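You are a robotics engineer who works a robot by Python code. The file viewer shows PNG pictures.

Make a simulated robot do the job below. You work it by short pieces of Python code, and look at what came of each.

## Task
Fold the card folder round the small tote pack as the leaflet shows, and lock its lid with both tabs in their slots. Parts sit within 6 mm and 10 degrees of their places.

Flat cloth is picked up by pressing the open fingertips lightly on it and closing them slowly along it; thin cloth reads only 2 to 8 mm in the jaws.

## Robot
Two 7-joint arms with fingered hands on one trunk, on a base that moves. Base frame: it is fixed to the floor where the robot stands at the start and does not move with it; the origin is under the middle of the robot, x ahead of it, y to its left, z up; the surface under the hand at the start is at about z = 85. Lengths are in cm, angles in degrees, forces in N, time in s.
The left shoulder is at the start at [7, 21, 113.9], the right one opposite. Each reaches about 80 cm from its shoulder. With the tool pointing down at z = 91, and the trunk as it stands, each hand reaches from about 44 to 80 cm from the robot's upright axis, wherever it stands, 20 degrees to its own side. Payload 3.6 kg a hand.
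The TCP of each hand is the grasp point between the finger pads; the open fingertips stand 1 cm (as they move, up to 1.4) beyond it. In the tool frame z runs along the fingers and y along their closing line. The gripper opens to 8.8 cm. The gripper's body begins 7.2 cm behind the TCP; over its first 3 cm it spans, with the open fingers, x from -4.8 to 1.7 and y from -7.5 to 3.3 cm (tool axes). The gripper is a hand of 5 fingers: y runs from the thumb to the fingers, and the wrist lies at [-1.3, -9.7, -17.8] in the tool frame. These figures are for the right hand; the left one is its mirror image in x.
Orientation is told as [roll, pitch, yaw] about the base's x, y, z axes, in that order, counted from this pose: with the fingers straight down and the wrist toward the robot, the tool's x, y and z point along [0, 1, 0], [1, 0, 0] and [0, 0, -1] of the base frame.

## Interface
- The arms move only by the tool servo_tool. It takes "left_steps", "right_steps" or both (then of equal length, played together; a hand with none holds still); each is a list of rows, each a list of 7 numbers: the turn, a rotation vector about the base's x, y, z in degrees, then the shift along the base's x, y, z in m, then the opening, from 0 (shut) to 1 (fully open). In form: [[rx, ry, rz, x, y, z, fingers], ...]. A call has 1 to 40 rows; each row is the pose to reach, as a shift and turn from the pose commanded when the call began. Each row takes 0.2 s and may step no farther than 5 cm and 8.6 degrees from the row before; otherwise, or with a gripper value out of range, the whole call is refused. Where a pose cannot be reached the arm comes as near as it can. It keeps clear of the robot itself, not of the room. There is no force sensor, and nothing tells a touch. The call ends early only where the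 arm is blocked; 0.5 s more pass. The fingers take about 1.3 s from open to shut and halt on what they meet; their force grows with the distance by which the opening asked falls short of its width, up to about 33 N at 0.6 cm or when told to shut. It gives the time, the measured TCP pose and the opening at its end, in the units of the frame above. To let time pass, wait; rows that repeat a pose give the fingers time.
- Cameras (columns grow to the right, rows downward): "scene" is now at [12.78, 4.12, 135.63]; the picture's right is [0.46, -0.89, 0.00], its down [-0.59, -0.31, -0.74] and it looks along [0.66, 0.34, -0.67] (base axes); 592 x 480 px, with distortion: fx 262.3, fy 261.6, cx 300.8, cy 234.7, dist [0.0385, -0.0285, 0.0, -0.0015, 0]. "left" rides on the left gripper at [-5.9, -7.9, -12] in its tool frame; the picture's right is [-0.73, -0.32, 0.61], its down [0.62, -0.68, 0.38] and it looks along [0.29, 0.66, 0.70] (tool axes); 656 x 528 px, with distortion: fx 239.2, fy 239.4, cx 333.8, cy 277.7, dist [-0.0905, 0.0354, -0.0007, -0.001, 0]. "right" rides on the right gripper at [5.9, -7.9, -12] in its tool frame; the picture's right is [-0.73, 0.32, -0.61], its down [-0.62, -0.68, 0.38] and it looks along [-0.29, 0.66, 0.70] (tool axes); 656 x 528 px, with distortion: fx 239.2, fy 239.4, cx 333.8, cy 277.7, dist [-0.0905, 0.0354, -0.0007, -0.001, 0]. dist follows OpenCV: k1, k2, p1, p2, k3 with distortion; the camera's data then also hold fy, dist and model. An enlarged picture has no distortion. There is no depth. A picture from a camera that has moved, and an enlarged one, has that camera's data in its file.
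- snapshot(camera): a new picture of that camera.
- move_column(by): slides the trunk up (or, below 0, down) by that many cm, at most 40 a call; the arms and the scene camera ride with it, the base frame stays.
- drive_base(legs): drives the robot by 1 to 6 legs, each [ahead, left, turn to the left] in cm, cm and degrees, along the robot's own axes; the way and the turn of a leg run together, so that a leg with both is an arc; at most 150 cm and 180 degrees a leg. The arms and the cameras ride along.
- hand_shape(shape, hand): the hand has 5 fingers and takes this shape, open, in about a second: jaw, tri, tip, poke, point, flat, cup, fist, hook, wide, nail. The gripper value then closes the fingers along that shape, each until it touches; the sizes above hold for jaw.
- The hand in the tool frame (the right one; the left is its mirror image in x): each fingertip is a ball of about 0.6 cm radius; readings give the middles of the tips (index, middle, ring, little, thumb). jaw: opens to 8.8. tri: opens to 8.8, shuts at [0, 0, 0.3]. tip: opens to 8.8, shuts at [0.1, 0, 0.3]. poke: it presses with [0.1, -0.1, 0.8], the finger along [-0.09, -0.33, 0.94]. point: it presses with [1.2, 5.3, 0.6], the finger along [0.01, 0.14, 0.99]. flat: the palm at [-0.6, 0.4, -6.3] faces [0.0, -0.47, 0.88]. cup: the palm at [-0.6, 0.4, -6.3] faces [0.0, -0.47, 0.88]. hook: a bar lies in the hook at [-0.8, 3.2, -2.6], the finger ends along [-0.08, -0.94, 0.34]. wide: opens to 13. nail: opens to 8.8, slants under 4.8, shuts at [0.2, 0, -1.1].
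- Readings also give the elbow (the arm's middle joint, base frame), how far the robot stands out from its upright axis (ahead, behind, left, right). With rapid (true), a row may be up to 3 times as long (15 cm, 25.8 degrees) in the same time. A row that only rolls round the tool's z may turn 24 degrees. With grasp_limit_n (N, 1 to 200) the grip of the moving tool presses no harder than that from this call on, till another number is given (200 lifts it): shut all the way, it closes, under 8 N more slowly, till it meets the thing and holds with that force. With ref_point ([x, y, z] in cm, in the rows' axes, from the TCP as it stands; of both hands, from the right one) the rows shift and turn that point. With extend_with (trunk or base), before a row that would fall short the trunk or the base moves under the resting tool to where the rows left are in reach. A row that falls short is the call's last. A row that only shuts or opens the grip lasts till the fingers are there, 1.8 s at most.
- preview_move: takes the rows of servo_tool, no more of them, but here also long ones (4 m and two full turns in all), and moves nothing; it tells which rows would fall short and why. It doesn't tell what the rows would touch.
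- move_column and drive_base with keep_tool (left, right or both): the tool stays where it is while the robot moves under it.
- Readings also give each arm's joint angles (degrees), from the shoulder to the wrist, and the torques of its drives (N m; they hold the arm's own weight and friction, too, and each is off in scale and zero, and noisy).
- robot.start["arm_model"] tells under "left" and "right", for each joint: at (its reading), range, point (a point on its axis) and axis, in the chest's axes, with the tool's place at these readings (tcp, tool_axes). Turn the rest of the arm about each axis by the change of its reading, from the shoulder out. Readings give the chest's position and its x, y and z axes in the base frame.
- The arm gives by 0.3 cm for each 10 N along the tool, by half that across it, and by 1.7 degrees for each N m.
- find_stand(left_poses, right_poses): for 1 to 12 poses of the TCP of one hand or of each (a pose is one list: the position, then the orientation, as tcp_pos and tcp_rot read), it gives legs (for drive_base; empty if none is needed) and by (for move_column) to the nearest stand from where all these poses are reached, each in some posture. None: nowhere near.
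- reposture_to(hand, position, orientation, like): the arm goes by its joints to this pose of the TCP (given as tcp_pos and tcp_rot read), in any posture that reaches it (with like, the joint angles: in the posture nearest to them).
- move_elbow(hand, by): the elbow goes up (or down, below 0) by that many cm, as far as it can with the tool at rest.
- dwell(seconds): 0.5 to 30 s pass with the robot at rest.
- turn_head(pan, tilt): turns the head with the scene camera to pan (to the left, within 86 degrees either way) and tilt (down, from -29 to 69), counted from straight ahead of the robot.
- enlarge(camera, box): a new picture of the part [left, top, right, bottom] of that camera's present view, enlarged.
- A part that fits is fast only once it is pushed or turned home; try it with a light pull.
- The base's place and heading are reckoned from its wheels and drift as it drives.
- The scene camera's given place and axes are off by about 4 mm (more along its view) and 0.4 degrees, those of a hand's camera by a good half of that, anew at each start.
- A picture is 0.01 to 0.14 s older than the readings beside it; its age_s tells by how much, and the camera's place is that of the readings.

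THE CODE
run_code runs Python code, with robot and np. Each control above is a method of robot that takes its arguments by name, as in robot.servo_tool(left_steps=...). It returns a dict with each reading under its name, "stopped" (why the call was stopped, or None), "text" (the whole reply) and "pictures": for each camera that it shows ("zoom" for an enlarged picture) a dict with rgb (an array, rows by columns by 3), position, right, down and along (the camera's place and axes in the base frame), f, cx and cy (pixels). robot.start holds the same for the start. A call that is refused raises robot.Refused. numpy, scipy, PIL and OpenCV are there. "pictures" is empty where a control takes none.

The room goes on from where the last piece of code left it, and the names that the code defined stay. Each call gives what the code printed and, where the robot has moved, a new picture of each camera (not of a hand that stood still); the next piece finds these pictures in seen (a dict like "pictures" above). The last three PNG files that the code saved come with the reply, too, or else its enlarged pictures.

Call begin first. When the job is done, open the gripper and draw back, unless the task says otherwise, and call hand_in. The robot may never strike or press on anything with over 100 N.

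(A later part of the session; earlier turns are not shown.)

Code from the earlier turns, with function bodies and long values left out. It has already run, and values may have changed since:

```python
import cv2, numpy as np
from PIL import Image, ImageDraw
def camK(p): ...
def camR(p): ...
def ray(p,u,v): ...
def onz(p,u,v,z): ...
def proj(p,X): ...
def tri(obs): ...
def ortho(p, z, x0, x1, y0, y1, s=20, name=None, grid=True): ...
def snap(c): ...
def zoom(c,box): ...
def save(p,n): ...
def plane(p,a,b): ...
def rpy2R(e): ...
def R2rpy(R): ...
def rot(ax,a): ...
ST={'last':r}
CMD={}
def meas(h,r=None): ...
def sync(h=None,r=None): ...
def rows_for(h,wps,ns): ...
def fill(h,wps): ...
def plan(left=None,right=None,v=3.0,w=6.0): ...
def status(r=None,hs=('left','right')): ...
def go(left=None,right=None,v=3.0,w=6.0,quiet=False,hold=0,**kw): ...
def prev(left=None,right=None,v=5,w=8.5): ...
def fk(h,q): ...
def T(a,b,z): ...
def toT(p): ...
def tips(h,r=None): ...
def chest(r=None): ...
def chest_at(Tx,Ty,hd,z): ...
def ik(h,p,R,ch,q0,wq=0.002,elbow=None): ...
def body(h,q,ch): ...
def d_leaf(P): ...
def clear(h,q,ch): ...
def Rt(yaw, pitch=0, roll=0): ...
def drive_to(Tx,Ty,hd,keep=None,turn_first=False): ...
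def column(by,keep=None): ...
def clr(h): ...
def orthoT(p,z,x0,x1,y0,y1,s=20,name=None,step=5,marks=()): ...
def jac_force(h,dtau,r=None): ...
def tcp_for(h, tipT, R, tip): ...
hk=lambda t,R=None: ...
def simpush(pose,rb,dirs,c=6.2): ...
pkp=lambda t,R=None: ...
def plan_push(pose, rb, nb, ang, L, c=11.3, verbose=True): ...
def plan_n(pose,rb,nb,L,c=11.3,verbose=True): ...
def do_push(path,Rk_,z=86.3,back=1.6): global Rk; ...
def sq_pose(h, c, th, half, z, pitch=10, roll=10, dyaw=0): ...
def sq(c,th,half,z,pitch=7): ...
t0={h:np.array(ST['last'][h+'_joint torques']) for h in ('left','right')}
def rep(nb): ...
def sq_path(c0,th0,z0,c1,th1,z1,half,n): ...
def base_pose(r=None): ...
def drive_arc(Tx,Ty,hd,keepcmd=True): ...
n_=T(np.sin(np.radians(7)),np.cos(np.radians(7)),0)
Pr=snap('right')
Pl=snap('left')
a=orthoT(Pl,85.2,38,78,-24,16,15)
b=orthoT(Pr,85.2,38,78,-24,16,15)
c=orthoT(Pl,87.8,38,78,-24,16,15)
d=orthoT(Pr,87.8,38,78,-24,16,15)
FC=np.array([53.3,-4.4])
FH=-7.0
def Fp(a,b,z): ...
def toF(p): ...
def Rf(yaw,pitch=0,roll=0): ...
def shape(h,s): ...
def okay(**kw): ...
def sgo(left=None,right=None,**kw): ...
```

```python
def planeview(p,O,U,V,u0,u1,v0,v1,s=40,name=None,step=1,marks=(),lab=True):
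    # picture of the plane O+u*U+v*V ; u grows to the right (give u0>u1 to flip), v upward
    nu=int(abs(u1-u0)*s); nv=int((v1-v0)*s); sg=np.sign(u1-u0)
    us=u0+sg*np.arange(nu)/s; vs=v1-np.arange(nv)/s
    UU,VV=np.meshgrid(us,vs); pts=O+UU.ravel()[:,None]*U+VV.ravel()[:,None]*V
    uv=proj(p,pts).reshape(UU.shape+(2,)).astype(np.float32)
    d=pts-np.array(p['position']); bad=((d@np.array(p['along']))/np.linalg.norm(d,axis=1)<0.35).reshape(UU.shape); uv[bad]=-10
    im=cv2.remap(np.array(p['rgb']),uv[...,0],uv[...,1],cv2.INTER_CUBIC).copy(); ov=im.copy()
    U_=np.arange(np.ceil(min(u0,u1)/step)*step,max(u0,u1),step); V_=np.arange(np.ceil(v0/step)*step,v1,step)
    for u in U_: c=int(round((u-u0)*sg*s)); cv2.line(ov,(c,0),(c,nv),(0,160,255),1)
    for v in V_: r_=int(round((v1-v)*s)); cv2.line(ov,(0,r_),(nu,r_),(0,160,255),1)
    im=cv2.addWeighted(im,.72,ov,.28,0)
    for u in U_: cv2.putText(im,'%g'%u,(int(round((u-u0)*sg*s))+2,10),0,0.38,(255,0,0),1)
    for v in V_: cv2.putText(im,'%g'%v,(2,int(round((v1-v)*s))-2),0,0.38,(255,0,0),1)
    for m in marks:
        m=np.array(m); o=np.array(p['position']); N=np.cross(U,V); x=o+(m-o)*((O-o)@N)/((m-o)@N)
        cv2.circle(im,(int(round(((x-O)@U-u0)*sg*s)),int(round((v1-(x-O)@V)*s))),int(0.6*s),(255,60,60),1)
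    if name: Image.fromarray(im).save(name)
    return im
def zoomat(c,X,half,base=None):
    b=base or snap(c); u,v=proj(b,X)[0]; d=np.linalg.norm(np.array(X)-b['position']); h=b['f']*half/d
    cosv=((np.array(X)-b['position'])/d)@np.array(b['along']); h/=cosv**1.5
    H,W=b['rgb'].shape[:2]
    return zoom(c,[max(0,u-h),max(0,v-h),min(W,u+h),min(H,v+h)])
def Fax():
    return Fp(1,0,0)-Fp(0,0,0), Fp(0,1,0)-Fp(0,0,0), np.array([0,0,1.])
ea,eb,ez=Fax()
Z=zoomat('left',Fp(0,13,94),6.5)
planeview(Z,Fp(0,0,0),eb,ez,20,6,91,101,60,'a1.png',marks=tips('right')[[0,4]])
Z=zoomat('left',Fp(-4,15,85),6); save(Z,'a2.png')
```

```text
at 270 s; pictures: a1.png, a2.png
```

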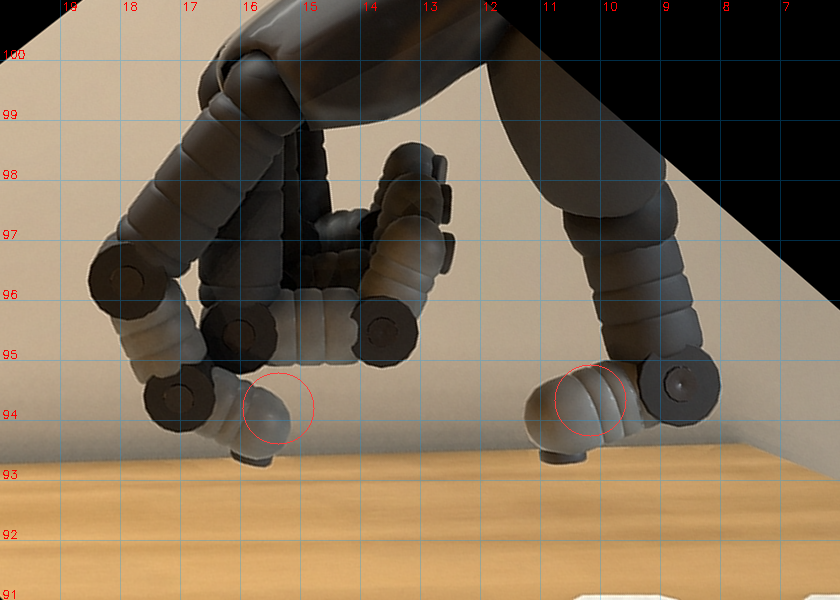

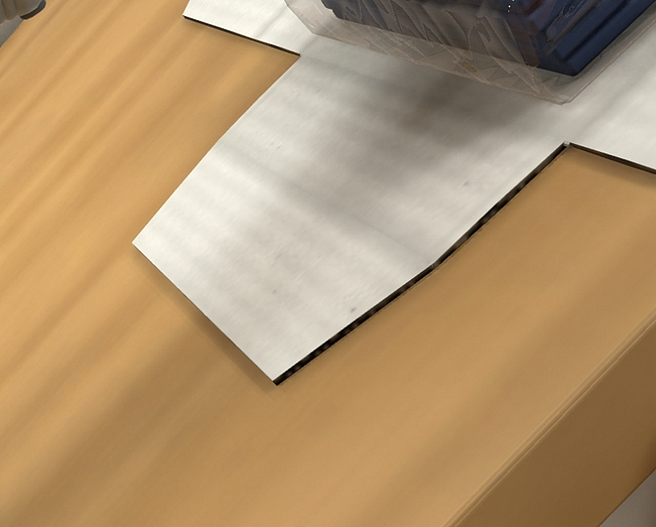

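```python
go(right=[(None,None,0.3)],hold=4,quiet=True); ft=np.array(ST['last']['right_fingertips']); print(ft)
def tipF(h,abz,R,tip): return Fp(*abz)-R@np.array(tip,float)
Rn=Rf(90,-7)
nt=ft[0]
sgo(right=[(tipF('right',(-1,19.2,88.5),Rn,nt),Rn),(tipF('right',(-1,19.2,86.5),Rn,nt),)],v=1.5); print(clr('right'))
t0['right']=np.array(ST['last']['right_joint torques'])
for zz in [86.1,85.9,85.7,85.55,85.4]:
    r=go(right=[(tipF('right',(-1,19.2,zz),Rn,nt),)],quiet=True)
    F=jac_force('right',np.array(r['right_joint torques'])-t0['right']); tp=toF(tips('right'))
    print(zz,tp[0],tp[4],F)
    if F[2]>2.5 and tp[0][2]-zz>0.15: break
Z=zoomat('left',Fp(-1,16,86),6); planeview(Z,Fp(-1,0,0),eb,ez,22,8,82,92,60,'a1.png',marks=tips('right')[[0,4]])
```

```text
[[ 0.22  1.92 -0.99]
 [-0.72 -0.28 -3.95]
 [-2.13 -0.51 -4.56]
 [-3.06 -0.69 -5.23]
 [ 0.15 -2.08 -1.09]]
right hand would fall short: row 2, 3 (row 2: joint 2 at its end (1 is at the shoulder); short by 2.8 cm and 3.0 degrees; the last pose is in reach with the trunk moved by -10.0 cm; with extend_with the robot looks for a place from which the rows are in reach)
right fingertips at the last pose, as now bent (base frame): [[50.6, 25.3, 86.5], [51.6, 23.6, 89.7], [53.0, 23.5, 90.4], [53.9, 23.5, 91.0], [51.0, 21.5, 87.1]]
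Traceback (most recent call last):
  File "code60", line 5, in <module>
    sgo(right=[(tipF('right',(-1,19.2,88.5),Rn,nt),Rn),(tipF('right',(-1,19.2,86.5),Rn,nt),)],v=1.5); print(clr('right'))
    ~~~^^^^^^^^^^^^^^^^^^^^^^^^^^^^^^^^^^^^^^^^^^^^^^^^^^^^^^^^^^^^^^^^^^^^^^^^^^^^^^^^^^^^^^^^^^^^^
  File "code58", line 10, in sgo
    if not okay(left=left,right=right): raise RuntimeError('not in reach')
                                        ^^^^^^^^^^^^^^^^^^^^^^^^^^^^^^^^^^
RuntimeError: not in reach
at 272 s; pictures: scene, right
```

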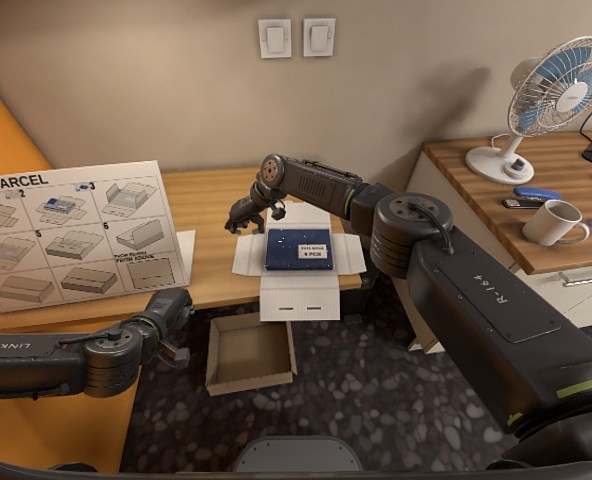

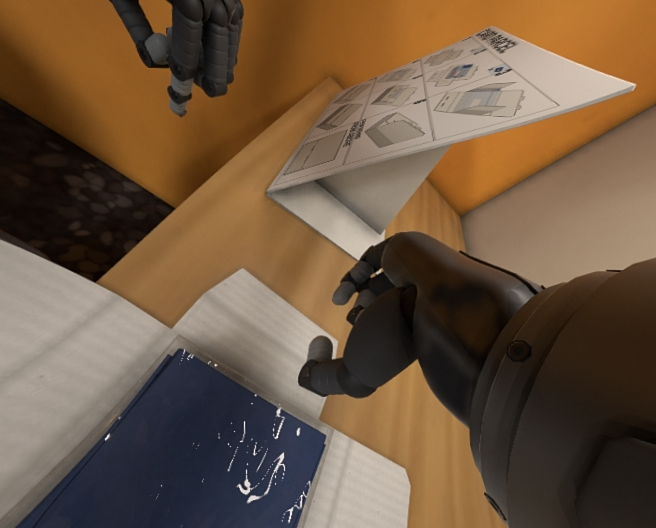

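```python
r=drive_to(-4,3,13,keep='both'); status()
r=robot.turn_head(pan=-15,tilt=48); ST['last']=r
sgo(right=[(tipF('right',(-1,19.4,88.5),Rn,nt),Rn),(tipF('right',(-1,19.4,86.5),Rn,nt),)],v=1.5); print(clr('right'))
t0['right']=np.array(ST['last']['right_joint torques'])
Z=zoomat('left',Fp(-1,16,86),6); planeview(Z,Fp(-1,0,0),eb,ez,22,8,82,92,60,'a1.png',marks=tips('right')[[0,4]])
def orthoF(p,z,a0,a1,b0,b1,s=30,name=None,step=2,marks=()):
    ea,eb,ez=Fax(); return planeview(p,Fp(0,0,z),eb,ea,b1,b0,a0,a1,s,name,step,marks)
orthoF(snap('right'),85.25,-12,12,0,26,30,'a2.png')
```

```text
drive None [-4.15  3.53  0.  ] 13.7
left pos [31.91 28.53 89.87] rot [0.0, -14.9, 0.3] gap 0.0 err [0. 0. 0.] aerr [0. 0. 0.] 
    elbow [3.94, 52.29, 116.74] q [77.6, 46.6, -116.5, 128.5, 2.0, -57.9, 92.6]
right pos [51.79 19.75 93.17] rot [-0.1, -0.3, 95.6] gap 2.64 err [0. 0. 0.] aerr [0. 0. 0.] 
    elbow [40.98, -15.17, 118.91] q [83.0, 33.2, -100.6, 76.6, 110.6, -42.6, -38.9]
right pos [50.92 23.77 85.68] rot [0.0, 7.0, 94.6] gap 2.64 err [-0.05  0.2  -0.07] aerr [ 0.  -0.   0.1] 
    elbow [39.79, -8.13, 115.54] q [76.9, 19.2, -103.1, 61.0, 105.9, -42.7, -36.7]
[ 7.19 36.75 14.9 ]
at 279 s; pictures: scene, right, left, a1.png, a2.png
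```

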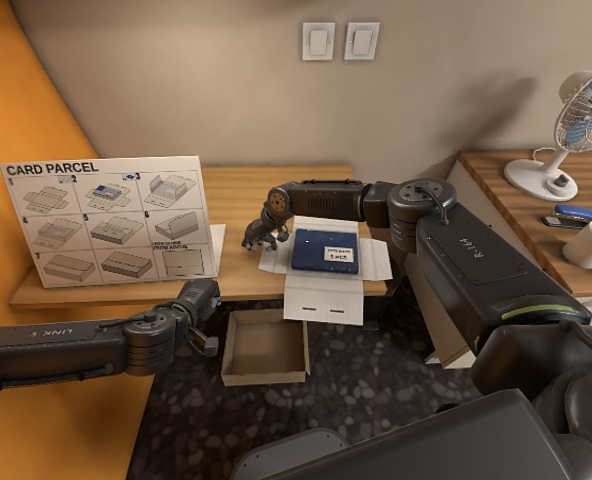

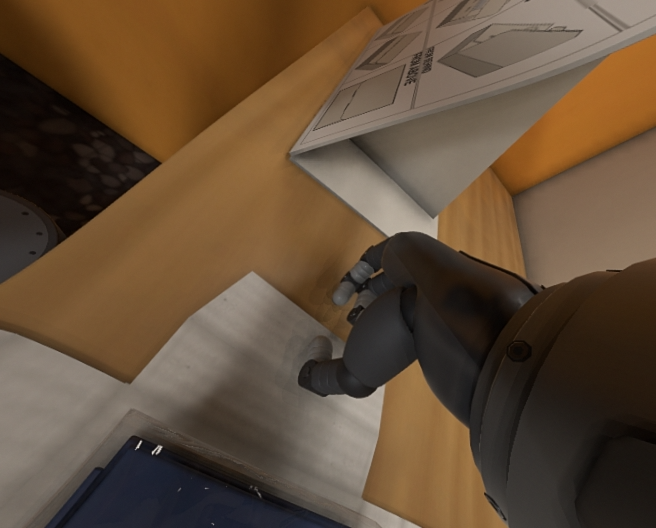

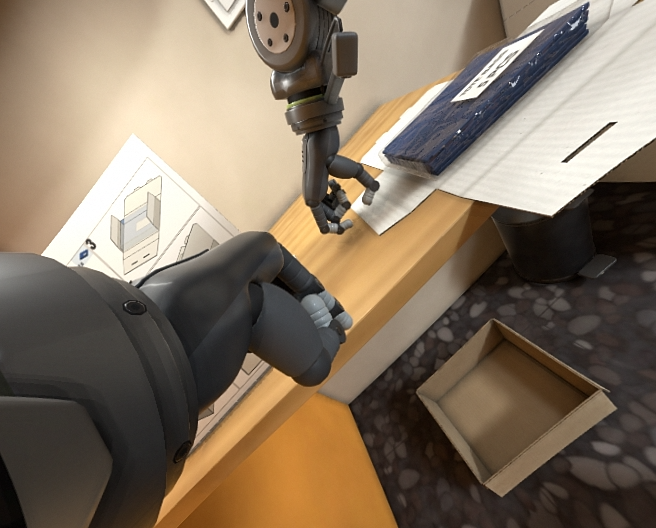

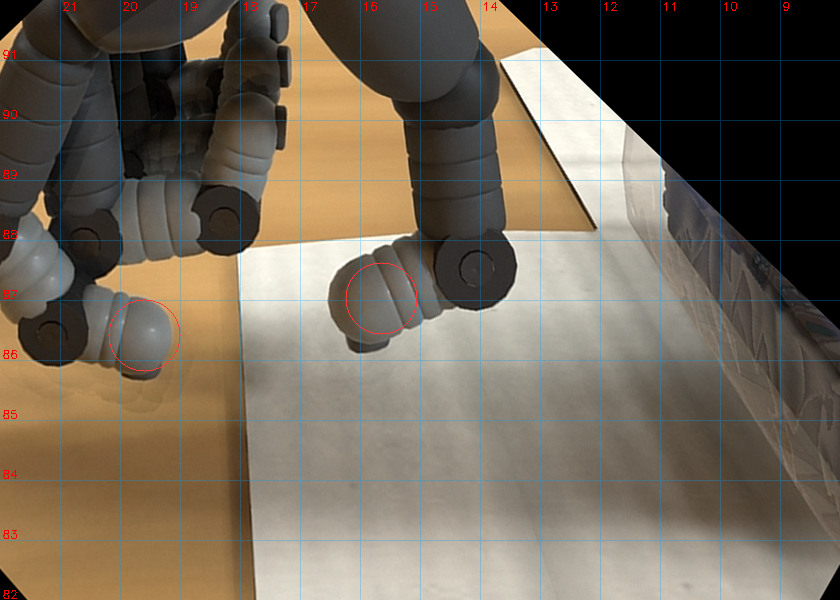

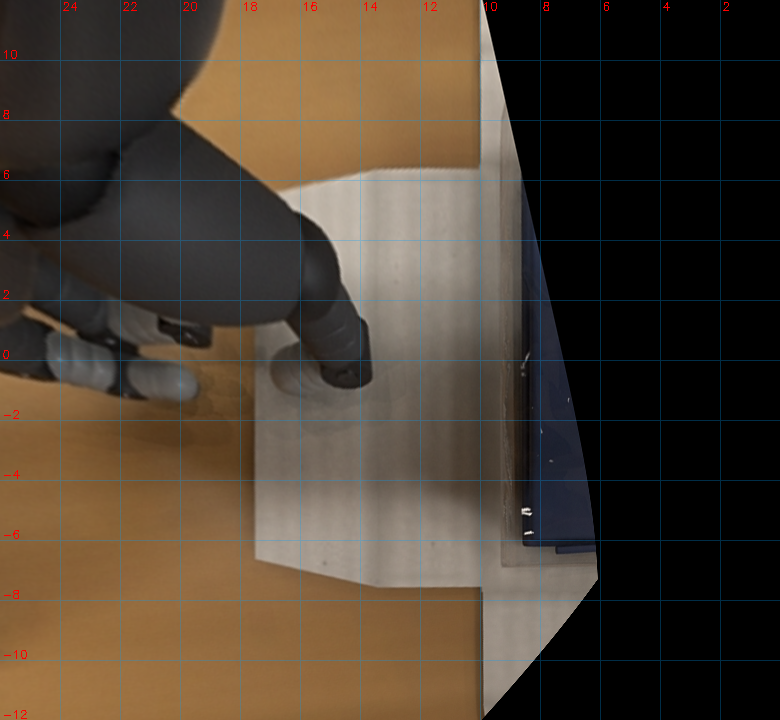

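```python
for zz in [86.1,85.9,85.7,85.55,85.4]:
    r=go(right=[(tipF('right',(-1,19.2,zz),Rn,nt),)],quiet=True)
    F=jac_force('right',np.array(r['right_joint torques'])-t0['right']); tp=toF(tips('right'))
    print(zz,tp[0],tp[4],F,r['right_fingertips'][0])
    if F[2]>2.0 and tp[0][2]-zz>0.12: break
ims=[]
for b in [18.2,17.4]:
    r=go(right=[(tipF('right',(-1,b,zz),Rn,nt),)],v=0.25,quiet=True); tp=toF(tips('right')); print(tp[0],tp[4],r['right_fingertips'][0])
    Z=zoomat('left',Fp(-1,16,86),6); ims.append(planeview(Z,Fp(-1,0,0),eb,ez,22,8,82,90,60,marks=tips('right')[[0,4]]))
Image.fromarray(np.vstack(ims)).save('a1.png')
```

```text
86.1 [-0.97 19.33 86.16] [-0.89 15.37 86.75] [ 0.18  1.52 -0.59] [0.22, 1.92, -0.99]
85.9 [-0.99 19.29 85.91] [-0.91 15.34 86.5 ] [-0.01 -0.24  0.19] [0.22, 1.92, -0.99]
85.7 [-0.98 19.42 85.71] [-0.9  15.47 86.3 ] [-0.01 -0.13  0.25] [0.22, 1.92, -0.99]
85.55 [-1.19 19.44 85.55] [-1.11 15.48 86.14] [-0.01 -0.16  0.18] [0.22, 1.92, -0.99]
85.4 [-1.19 19.41 85.69] [-1.14 15.46 86.13] [-0.22  0.72  0.59] [0.19, 1.9, -1.14]
[-0.87 18.35 85.6 ] [-0.93 14.43 86.05] [0.08, 1.87, -1.09]
[-0.95 17.98 85.59] [-0.96 13.92 86.18] [0.13, 2.02, -0.97]
at 284 s; pictures: scene, right, a1.png
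```

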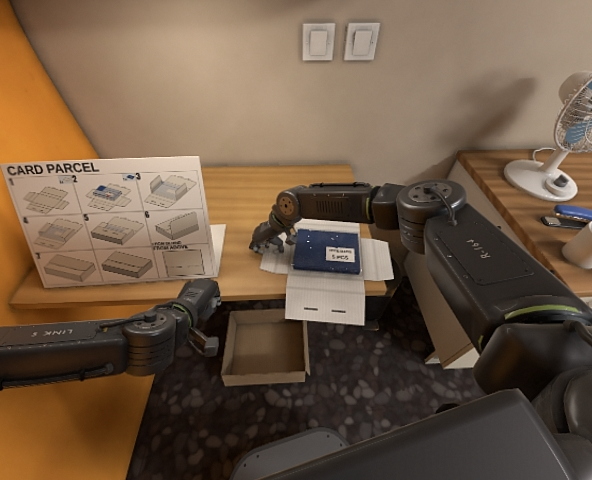

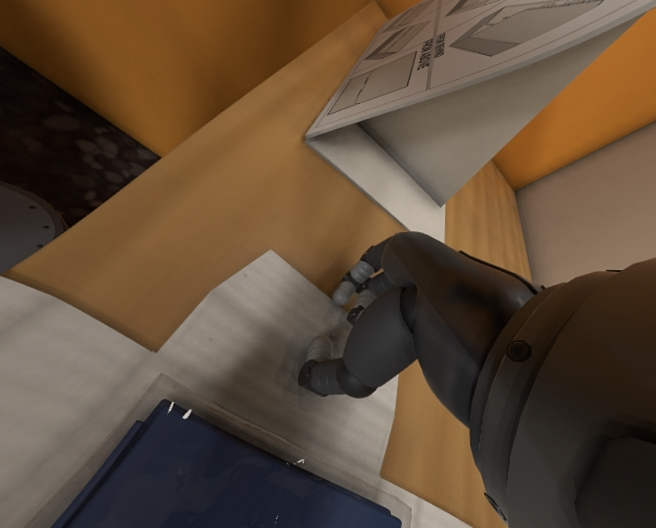

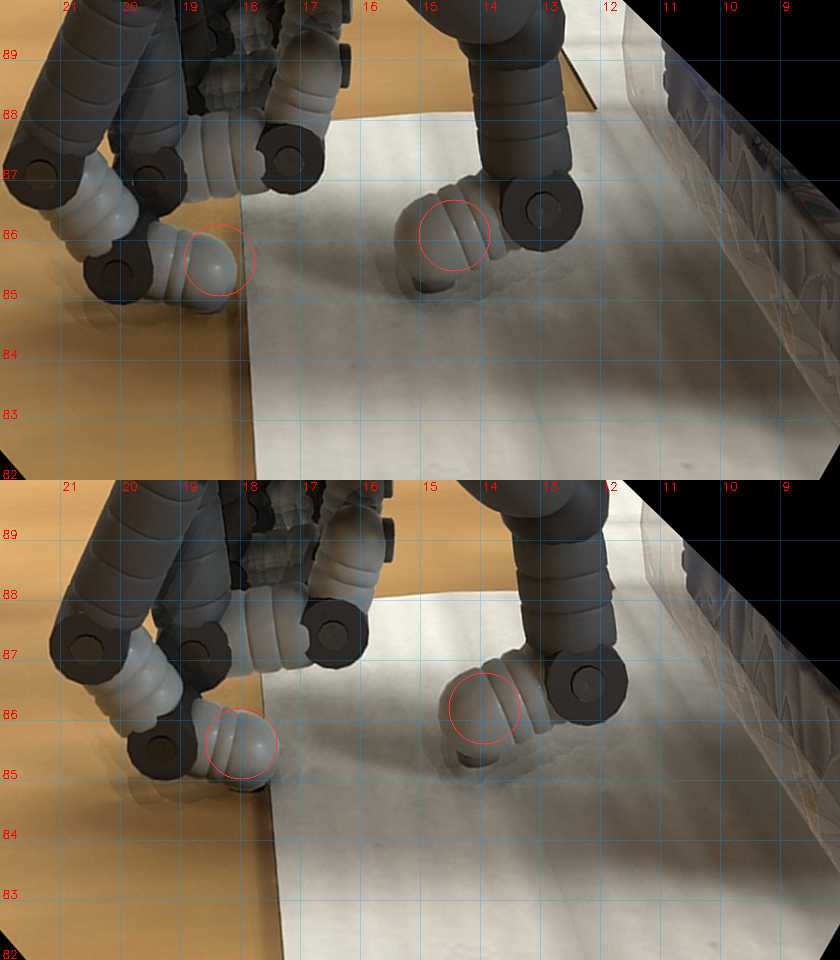

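```python
go(right=[(tipF('right',(-1,18.3,85.5),Rn,nt),),(tipF('right',(-1,18.3,87),Rn,nt),)],v=0.8,quiet=True)
Rn=Rf(90,0)
go(right=[(tipF('right',(-1,18.4,86.4),Rn,nt),Rn,0.3)],v=0.8,quiet=True)
t0['right']=np.array(ST['last']['right_joint torques'])
for zz in [85.8,85.6,85.45,85.3]:
    r=go(right=[(tipF('right',(-1,18.4,zz),Rn,nt),)],quiet=True)
    F=jac_force('right',np.array(r['right_joint torques'])-t0['right']); tp=toF(tips('right'))
    print(zz,tp[0],tp[4],F,r['right_fingertips'][0],r['right_fingertips'][4])
def side(b0=22,b1=8,z0=82,z1=90,a=-1,s=60,c='left',h='right'):
    Z=zoomat(c,Fp(a,(b0+b1)/2,(z0+z1)/2),abs(b0-b1)/2*0.9); return planeview(Z,Fp(a,0,0),Fax()[1],ez,b0,b1,z0,z1,s,marks=tips(h)[[0,4]])
ims=[side(21,12,83,88,s=90)]
r=go(right=[(None,None,0.1)],hold=3,quiet=True,grasp_limit_n=5); tp=toF(tips('right')); print(tp[0],tp[4],r['right_fingertips'][0],r['right_fingertips'][4])
ims.append(side(21,12,83,88,s=90))
Image.fromarray(np.vstack(ims)).save('a1.png')
```

```text
85.8 [-0.91 18.74 85.84] [-0.91 14.76 85.97] [ 0.43 -0.98  0.45] [0.14, 1.9, -0.98] [0.15, -2.08, -1.09]
85.6 [-0.69 18.55 85.57] [-0.64 14.64 85.85] [-0.12 -1.69  2.33] [0.14, 1.9, -0.98] [0.1, -2.01, -1.24]
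85.45 [-0.69 18.54 85.53] [-0.65 14.63 85.81] [-0.33 -1.3   4.1 ] [0.14, 1.9, -0.98] [0.1, -2.01, -1.24]
85.3 [-0.96 18.59 85.54] [-0.98 14.61 85.66] [ 1.15 -2.15  6.19] [0.08, 1.97, -1.14] [0.1, -2.01, -1.24]
[-1.06 17.65 85.49] [-1.02 15.65 85.78] [0.25, 0.89, -1.08] [0.21, -1.11, -1.37]
at 291 s; pictures: scene, right, a1.png
```

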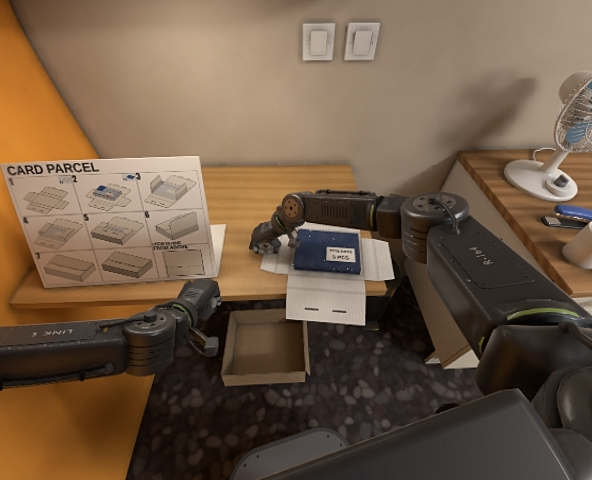

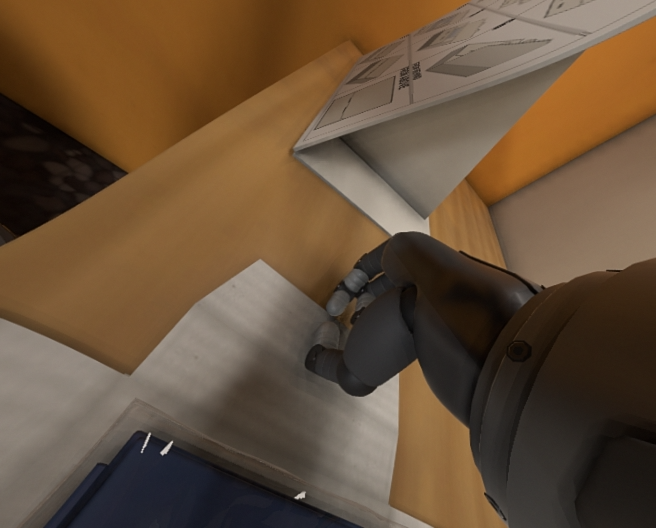

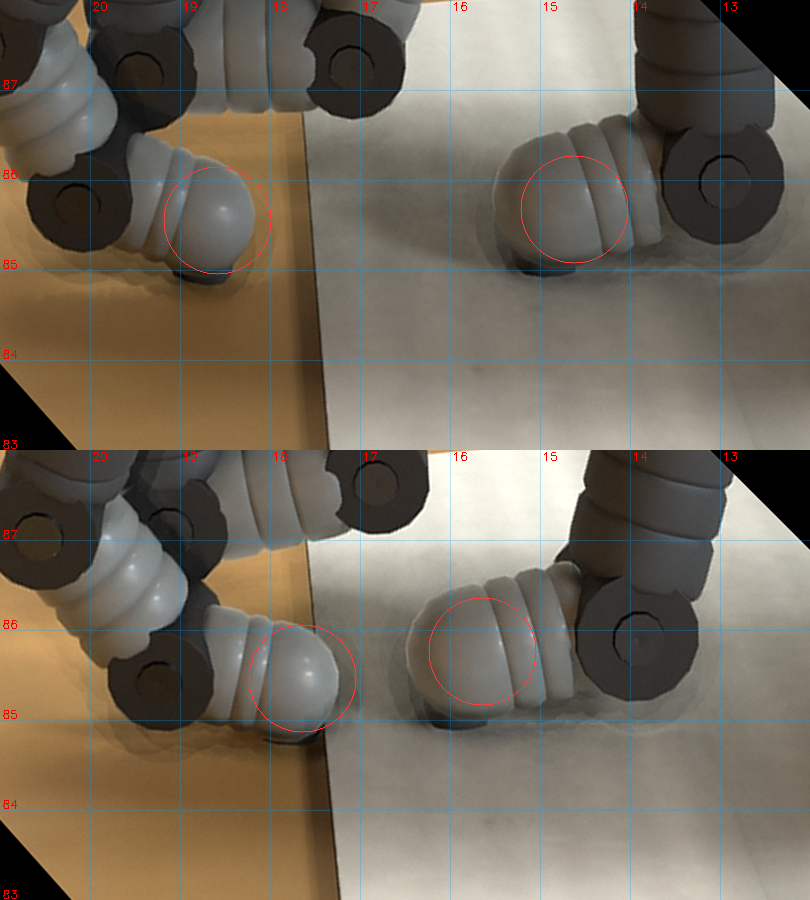

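```python
r=go(right=[(None,None,0.0)],hold=3,quiet=True); tp=toF(tips('right')); print(tp[0],tp[4],r['right_fingertips'][0],r['right_fingertips'][4])
ims=[side(21,12,83,88,s=90)]
r=go(right=[(CMD['right'][0]+[0,0,1.0],)],v=0.3,quiet=True); tp=toF(tips('right')); print(tp[0],tp[4],r['right_fingertips'][0],r['right_fingertips'][4])
ims.append(side(21,12,83,88,s=90))
Image.fromarray(np.vstack(ims)).save('a1.png')
```

```text
[-1.15 17.2  85.43] [-1.26 16.   85.77] [0.3, 0.47, -1.04] [0.41, -0.73, -1.38]
[-1.12 16.9  86.45] [-0.95 15.94 86.59] [0.39, 0.25, -1.14] [0.22, -0.71, -1.28]
at 293 s; pictures: scene, right, a1.png
```

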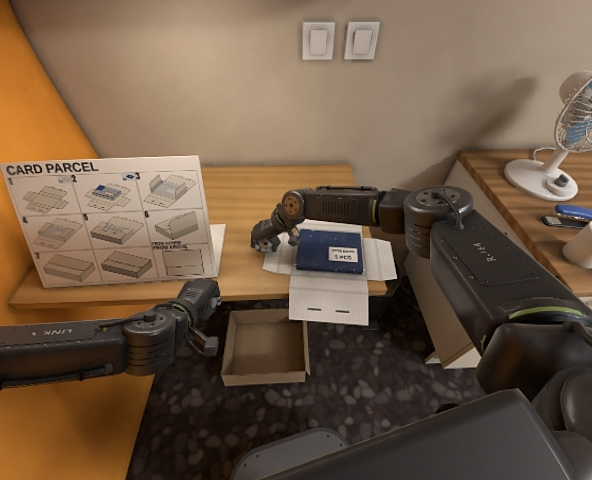

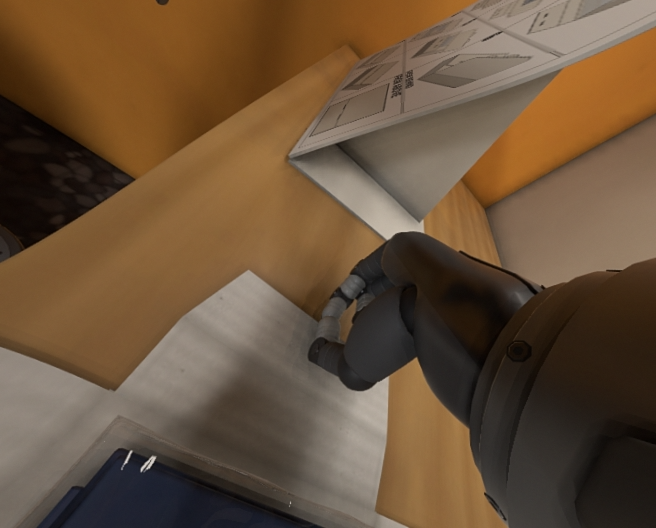

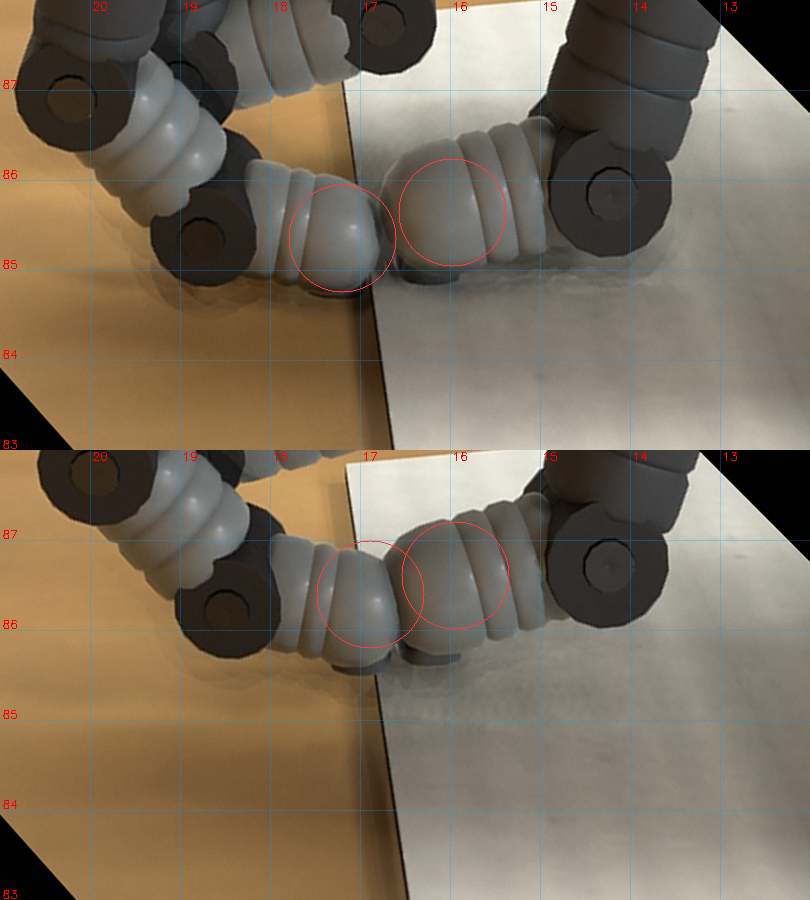

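```python
go(right=[(CMD['right'][0]+[0,0,8],None,0.0),(Fp(6,0,98),Rf(50,0)),(Fp(13,-5,95),Rf(15,0))],v=2.5,grasp_limit_n=200)
shape('right','jaw'); shape('left','jaw')
sgo(left=[(T(42,16,96),Rf(10,5),0.0),(Fp(0,13,95),Rf(15,0),0.0)],right=[(None,None,0.0),(None,None,0.0)],v=2.5); print(clr('left'))
Pr=snap('right'); Pl=snap('left')
a=orthoF(Pl,85.2,-14,24,-20,20,15); b=orthoF(Pr,85.2,-14,24,-20,20,15)
Image.fromarray(np.hstack([a,b])).save('o1.png')
```

```text
right pos [66.26  2.53 95.07] rot [-0.2, 0.0, 19.4] gap 0.0 err [-0.2   0.18  0.07] aerr [-0.19 -0.07 -0.1 ] 
    elbow [39.91, -22.73, 123.76] q [93.2, 47.6, -115.0, 80.6, 63.0, -41.9, 56.6]
left pos [52.2  18.92 95.11] rot [-0.1, 0.1, 19.4] gap 0.0 err [ 0.11 -0.35  0.11] aerr [-0.13  0.06 -0.1 ] 
    elbow [20.87, 36.1, 120.05] q [83.6, 2.0, -101.9, 73.7, 49.6, -65.4, 79.7]
right pos [66.27  2.52 95.07] rot [-0.2, 0.0, 19.4] gap 0.0 err [-0.19  0.17  0.07] aerr [-0.19 -0.07 -0.1 ] 
    elbow [39.91, -22.73, 123.76] q [91.8, 47.8, -113.6, 80.5, 62.0, -42.1, 56.7]
[11.85 35.72 23.17]
at 304 s; pictures: scene, right, left, o1.png
```

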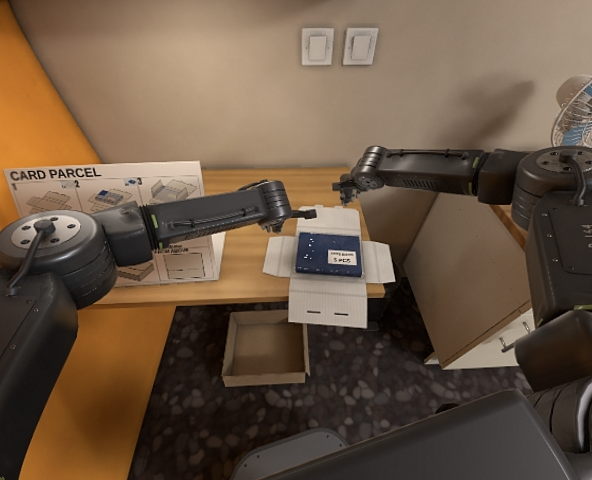

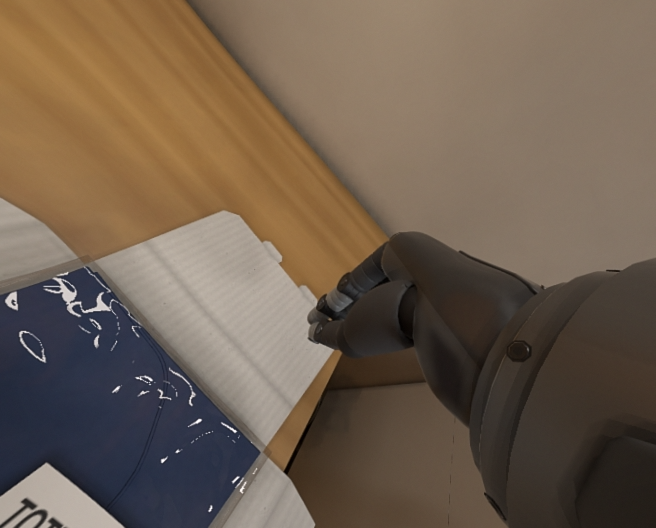

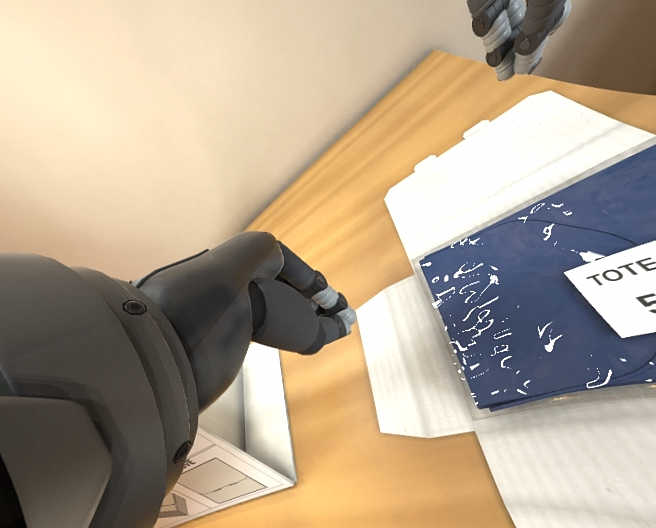

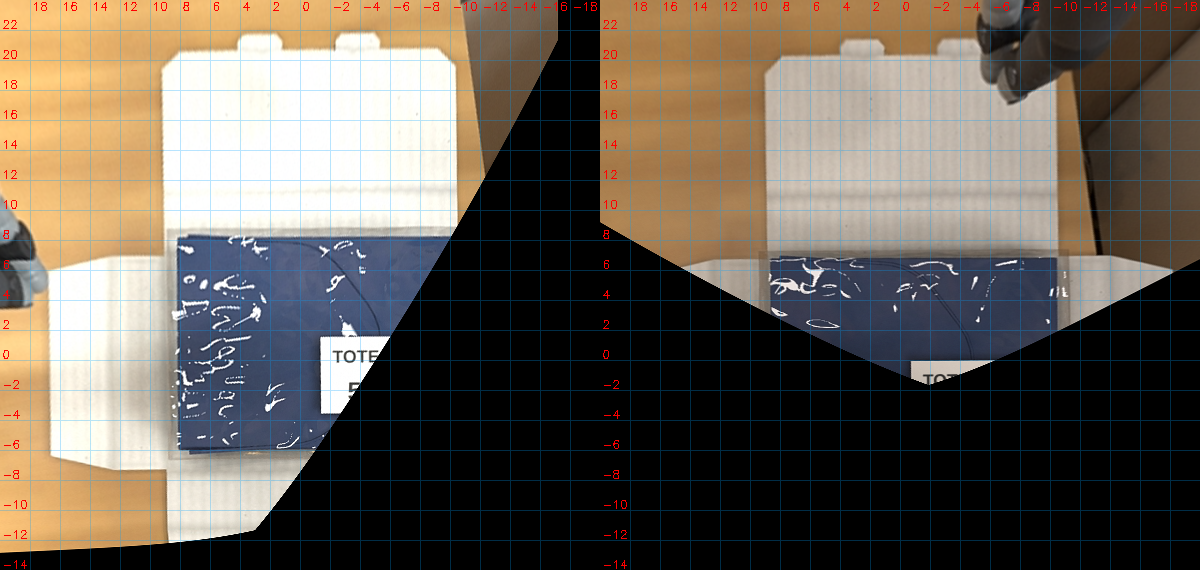

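```python
FC=toT(Fp(-0.2,-0.9,0))[:2]; FH=-6.4
RL=Rf(8,0); RR=Rf(10,0)
sgo(left=[(Fp(3,13.2,89),RL),(Fp(3,13.2,86.7),)],right=[(Fp(15.5,-1,89),RR),(Fp(15.5,-1,86.7),)],v=2)
t0={h:np.array(ST['last'][h+'_joint torques']) for h in ('left','right')}
def force(h): return jac_force(h,np.array(ST['last'][h+'_joint torques'])-t0[h])
for zz in (86.2,85.9,85.6):
    go(left=[(Fp(3,13.2,zz),)],right=[(Fp(15.5,-1,zz),)],quiet=True); print(zz,force('left'),force('right'),tips('left')[:,2],tips('right')[:,2])
def slide(c1,h1,n,hands=('left','right'),v=0.6):
    global FC,FH
    c0=T(*FC,0); W={h:[] for h in hands}
    for i in range(1,n+1):
        t=i/n; Rz=rot([0,0,1],(h1-FH)*t); c=c0+(T(*c1,0)-c0)*t
        for h in hands: W[h].append((c+Rz@(CMD[h][0]-c0),Rz@CMD[h][1]))
    sgo(**W,v=v); FC=np.array(c1,float); FH=h1
slide((48,-5),12,14,v=1.0); print(force('left'),force('right'))
```

```text
left pos [54.9 18.9 86.7] rot [0.1, 0.3, 13.2] gap 0.0 err [0.11 0.08 0.  ] aerr [0.03 0.31 0.1 ] 
    elbow [20.35, 31.85, 113.09] q [69.4, -4.4, -95.8, 53.6, 41.2, -53.9, 64.6]
right pos [68.55  5.9  86.7 ] rot [0.1, 0.0, 15.1] gap 0.0 err [0.04 0.12 0.  ] aerr [ 0.1   0.03 -0.  ] 
    elbow [40.83, -15.99, 118.17] q [79.8, 34.4, -112.0, 60.5, 59.5, -36.1, 61.5]
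86.2 [-2.51  1.18  1.85] [-1.67 -1.4   1.99] [86.2  86.07 86.2  87.26 86.73] [86.17 86.11 86.18 87.27 86.64]
85.9 [-0.53  0.15  2.06] [-1.07 -1.01  5.77] [86.12 86.   86.13 87.19 86.66] [86.01 85.95 86.02 87.11 86.48]
85.6 [-0.87  1.24  8.2 ] [ 0.91 -0.76 11.16] [85.95 85.94 85.96 87.03 86.5 ] [85.96 85.9  85.97 87.06 86.34]
left pos [45.62 17.94 85.93] rot [0.1, -0.4, 31.6] gap 0.0 err [ 0.1  -0.03  0.33] aerr [ 0.29 -0.29  0.1 ] 
    elbow [18.49, 35.81, 111.01] q [65.7, 4.0, -97.2, 80.6, 28.8, -78.8, 95.2]
right pos [62.71 10.02 85.89] rot [0.0, -0.2, 33.0] gap 0.0 err [0.06 0.09 0.29] aerr [ 0.11 -0.17 -0.5 ] 
    elbow [40.49, -17.02, 118.49] q [80.5, 36.4, -113.7, 72.1, 56.6, -31.0, 54.5]
[5.53 0.6  5.4 ] [ 5.59 -2.1   7.46]
at 312 s; pictures: scene, right, left
```

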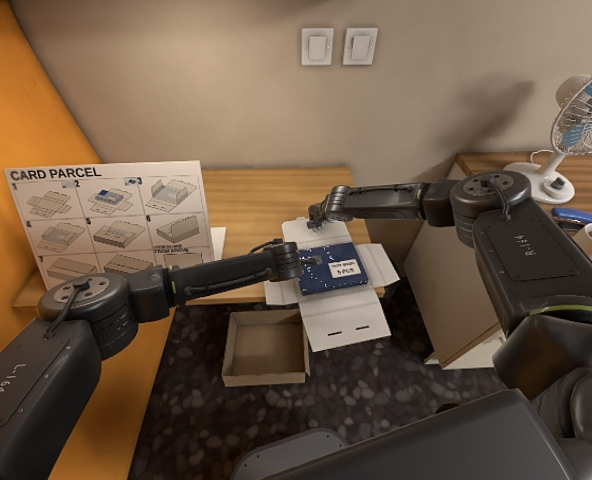

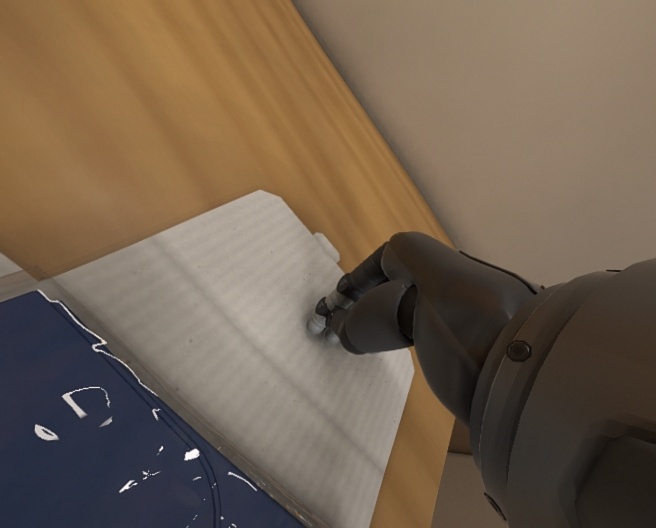

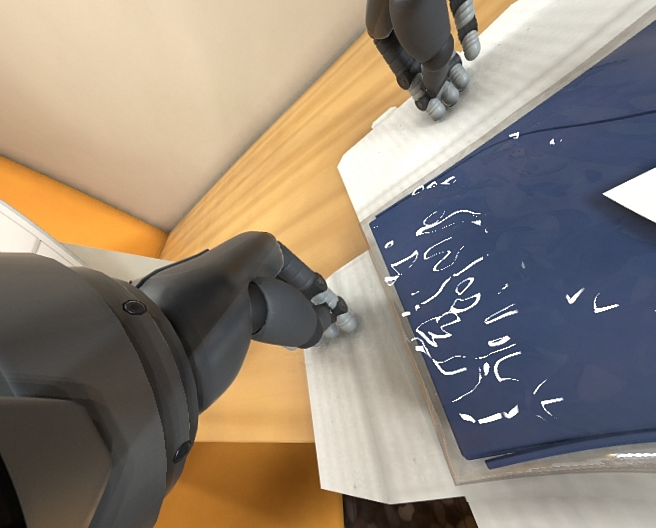

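```python
go(left=[(CMD['left'][0]+[0,0,1],),(Fp(0,18,98),Rf(0,0,-20))],right=[(CMD['right'][0]+[0,0,1],),(Fp(6,-12,98),Rf(0,0,20))],v=2)
b=toT(Fp(-58,0,0)); r=drive_arc(b[0],b[1],12,keepcmd=False)
r=column(-6)
shape('left','point'); shape('right','point')
r=robot.turn_head(pan=0,tilt=48); ST['last']=r
print(r['left_fingertips'],r['right_fingertips']); status()
PT={h:np.array(r[h+'_fingertips'][0]) for h in ('left','right')}
SG={'left':1,'right':-1}
def pt(h,a,b,z,roll,yaw=0,pitch=0):
    s=SG[h]; R=Rf(yaw*s,pitch,-s*roll); return (Fp(a,s*b,z)-R@PT[h],R)
def both(f): return dict(left=f('left'),right=f('right'))
print(okay(**both(lambda h:[pt(h,-5,21,94,45),pt(h,-5,21,90,75),pt(h,-5,21,84,75),pt(h,-5,16,84,75)])))
```

```text
left pos [40.92 21.15 98.14] rot [-19.9, -0.1, 23.7] gap 0.0 err [ 0.06 -0.03  0.14] aerr [ 0.13 -0.05  0.2 ] 
    elbow [12.77, 47.84, 119.08] q [81.1, 29.4, -98.2, 114.4, 37.8, -64.8, 103.8]
right pos [58.16 -3.59 97.98] rot [20.2, 0.2, 23.4] gap 0.0 err [-0.16  0.35 -0.02] aerr [ 0.1   0.26 -0.1 ] 
    elbow [33.04, -34.68, 123.6] q [93.2, 73.3, -111.4, 101.1, 80.4, -30.7, 41.1]
drive None [ -8.86 -17.28   0.  ] 12.0
column None [-4.85, -18.81, 117.84]
[[-1.11, 5.29, 0.0], [0.86, -0.6, -4.78], [2.14, -0.81, -5.2], [2.99, -0.9, -5.59], [-1.45, 2.58, -2.21]] [[1.17, 5.21, 0.0], [-0.8, -0.67, -4.83], [-2.09, -0.79, -5.32], [-3.07, -0.78, -5.56], [1.5, 2.69, -2.34]]
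left pos [41.   -1.5  92.21] rot [-20.0, 0.0, 22.1] gap 8.08 err [-0.12 -0.06  0.01] aerr [0. 0. 0.] 
    elbow [13.47, 25.92, 113.09] q [81.4, 29.4, -98.2, 114.5, 38.1, -64.8, 103.9]
right pos [ 57.76 -26.76  91.97] rot [20.1, 0.2, 22.0] gap 0.0 err [ 0.04  0.02 -0.05] aerr [0. 0. 0.] 
    elbow [31.69, -57.08, 117.44] q [93.8, 73.3, -111.8, 101.1, 80.9, -30.8, 40.8]
True
at 323 s; pictures: scene, right, left
```

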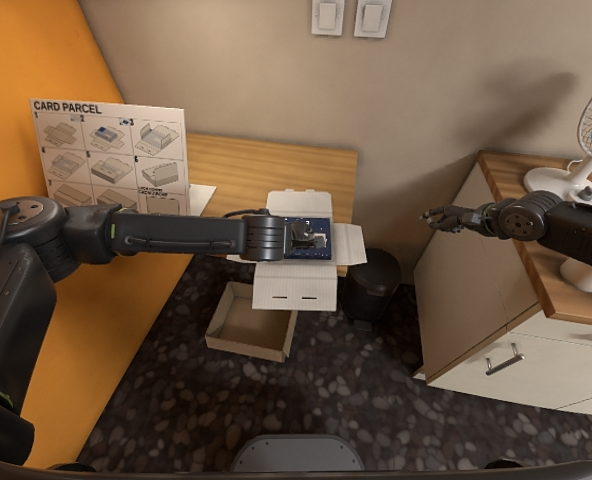

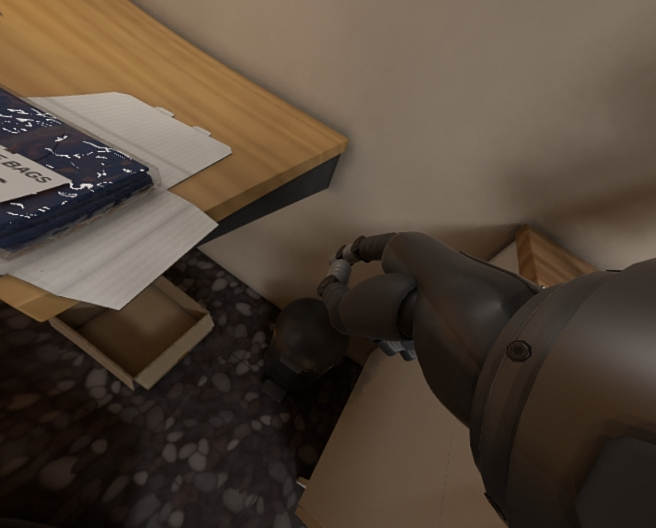

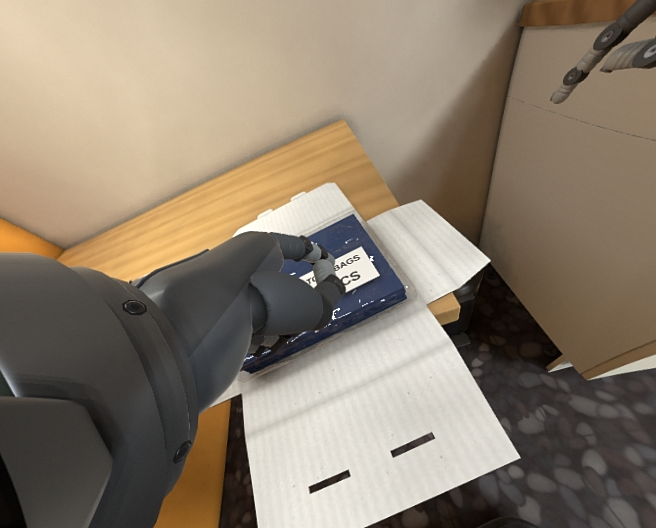

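```python
sgo(**both(lambda h:[pt(h,-3,18,96,35),pt(h,-5.3,21,93,60),pt(h,-5.5,21,90,75)]),v=2.5); print(clr('left'))
Pr=snap('right'); Pl=snap('left'); Ps=zoomat('scene',Fp(0,0,85),22)
a=orthoF(Pl,85.2,-21,24,-22,22,12); b=orthoF(Pr,85.2,-21,24,-22,22,12); c=orthoF(Ps,85.2,-21,24,-22,22,12)
Image.fromarray(np.hstack([a,b,c])).save('o1.png')
```

```text
left pos [29.7  19.84 88.91] rot [-75.0, 0.0, 23.9] gap 8.08 err [ 0.05 -0.05 -0.02] aerr [-0.  -0.   0.4] 
    elbow [-13.04, 29.92, 104.07] q [11.2, 64.9, -39.9, 98.2, 164.9, -26.9, -32.1]
right pos [ 46.69 -18.99  88.9 ] rot [75.1, 0.2, 23.5] gap 0.0 err [-0.02  0.15  0.03] aerr [ 0.01  0.22 -0.  ] 
    elbow [25.24, -57.7, 103.96] q [11.3, 63.9, -39.5, 98.4, 162.7, -26.4, -30.2]
[11.26 58.42 99.  ]
at 327 s; pictures: scene, right, left, o1.png
```

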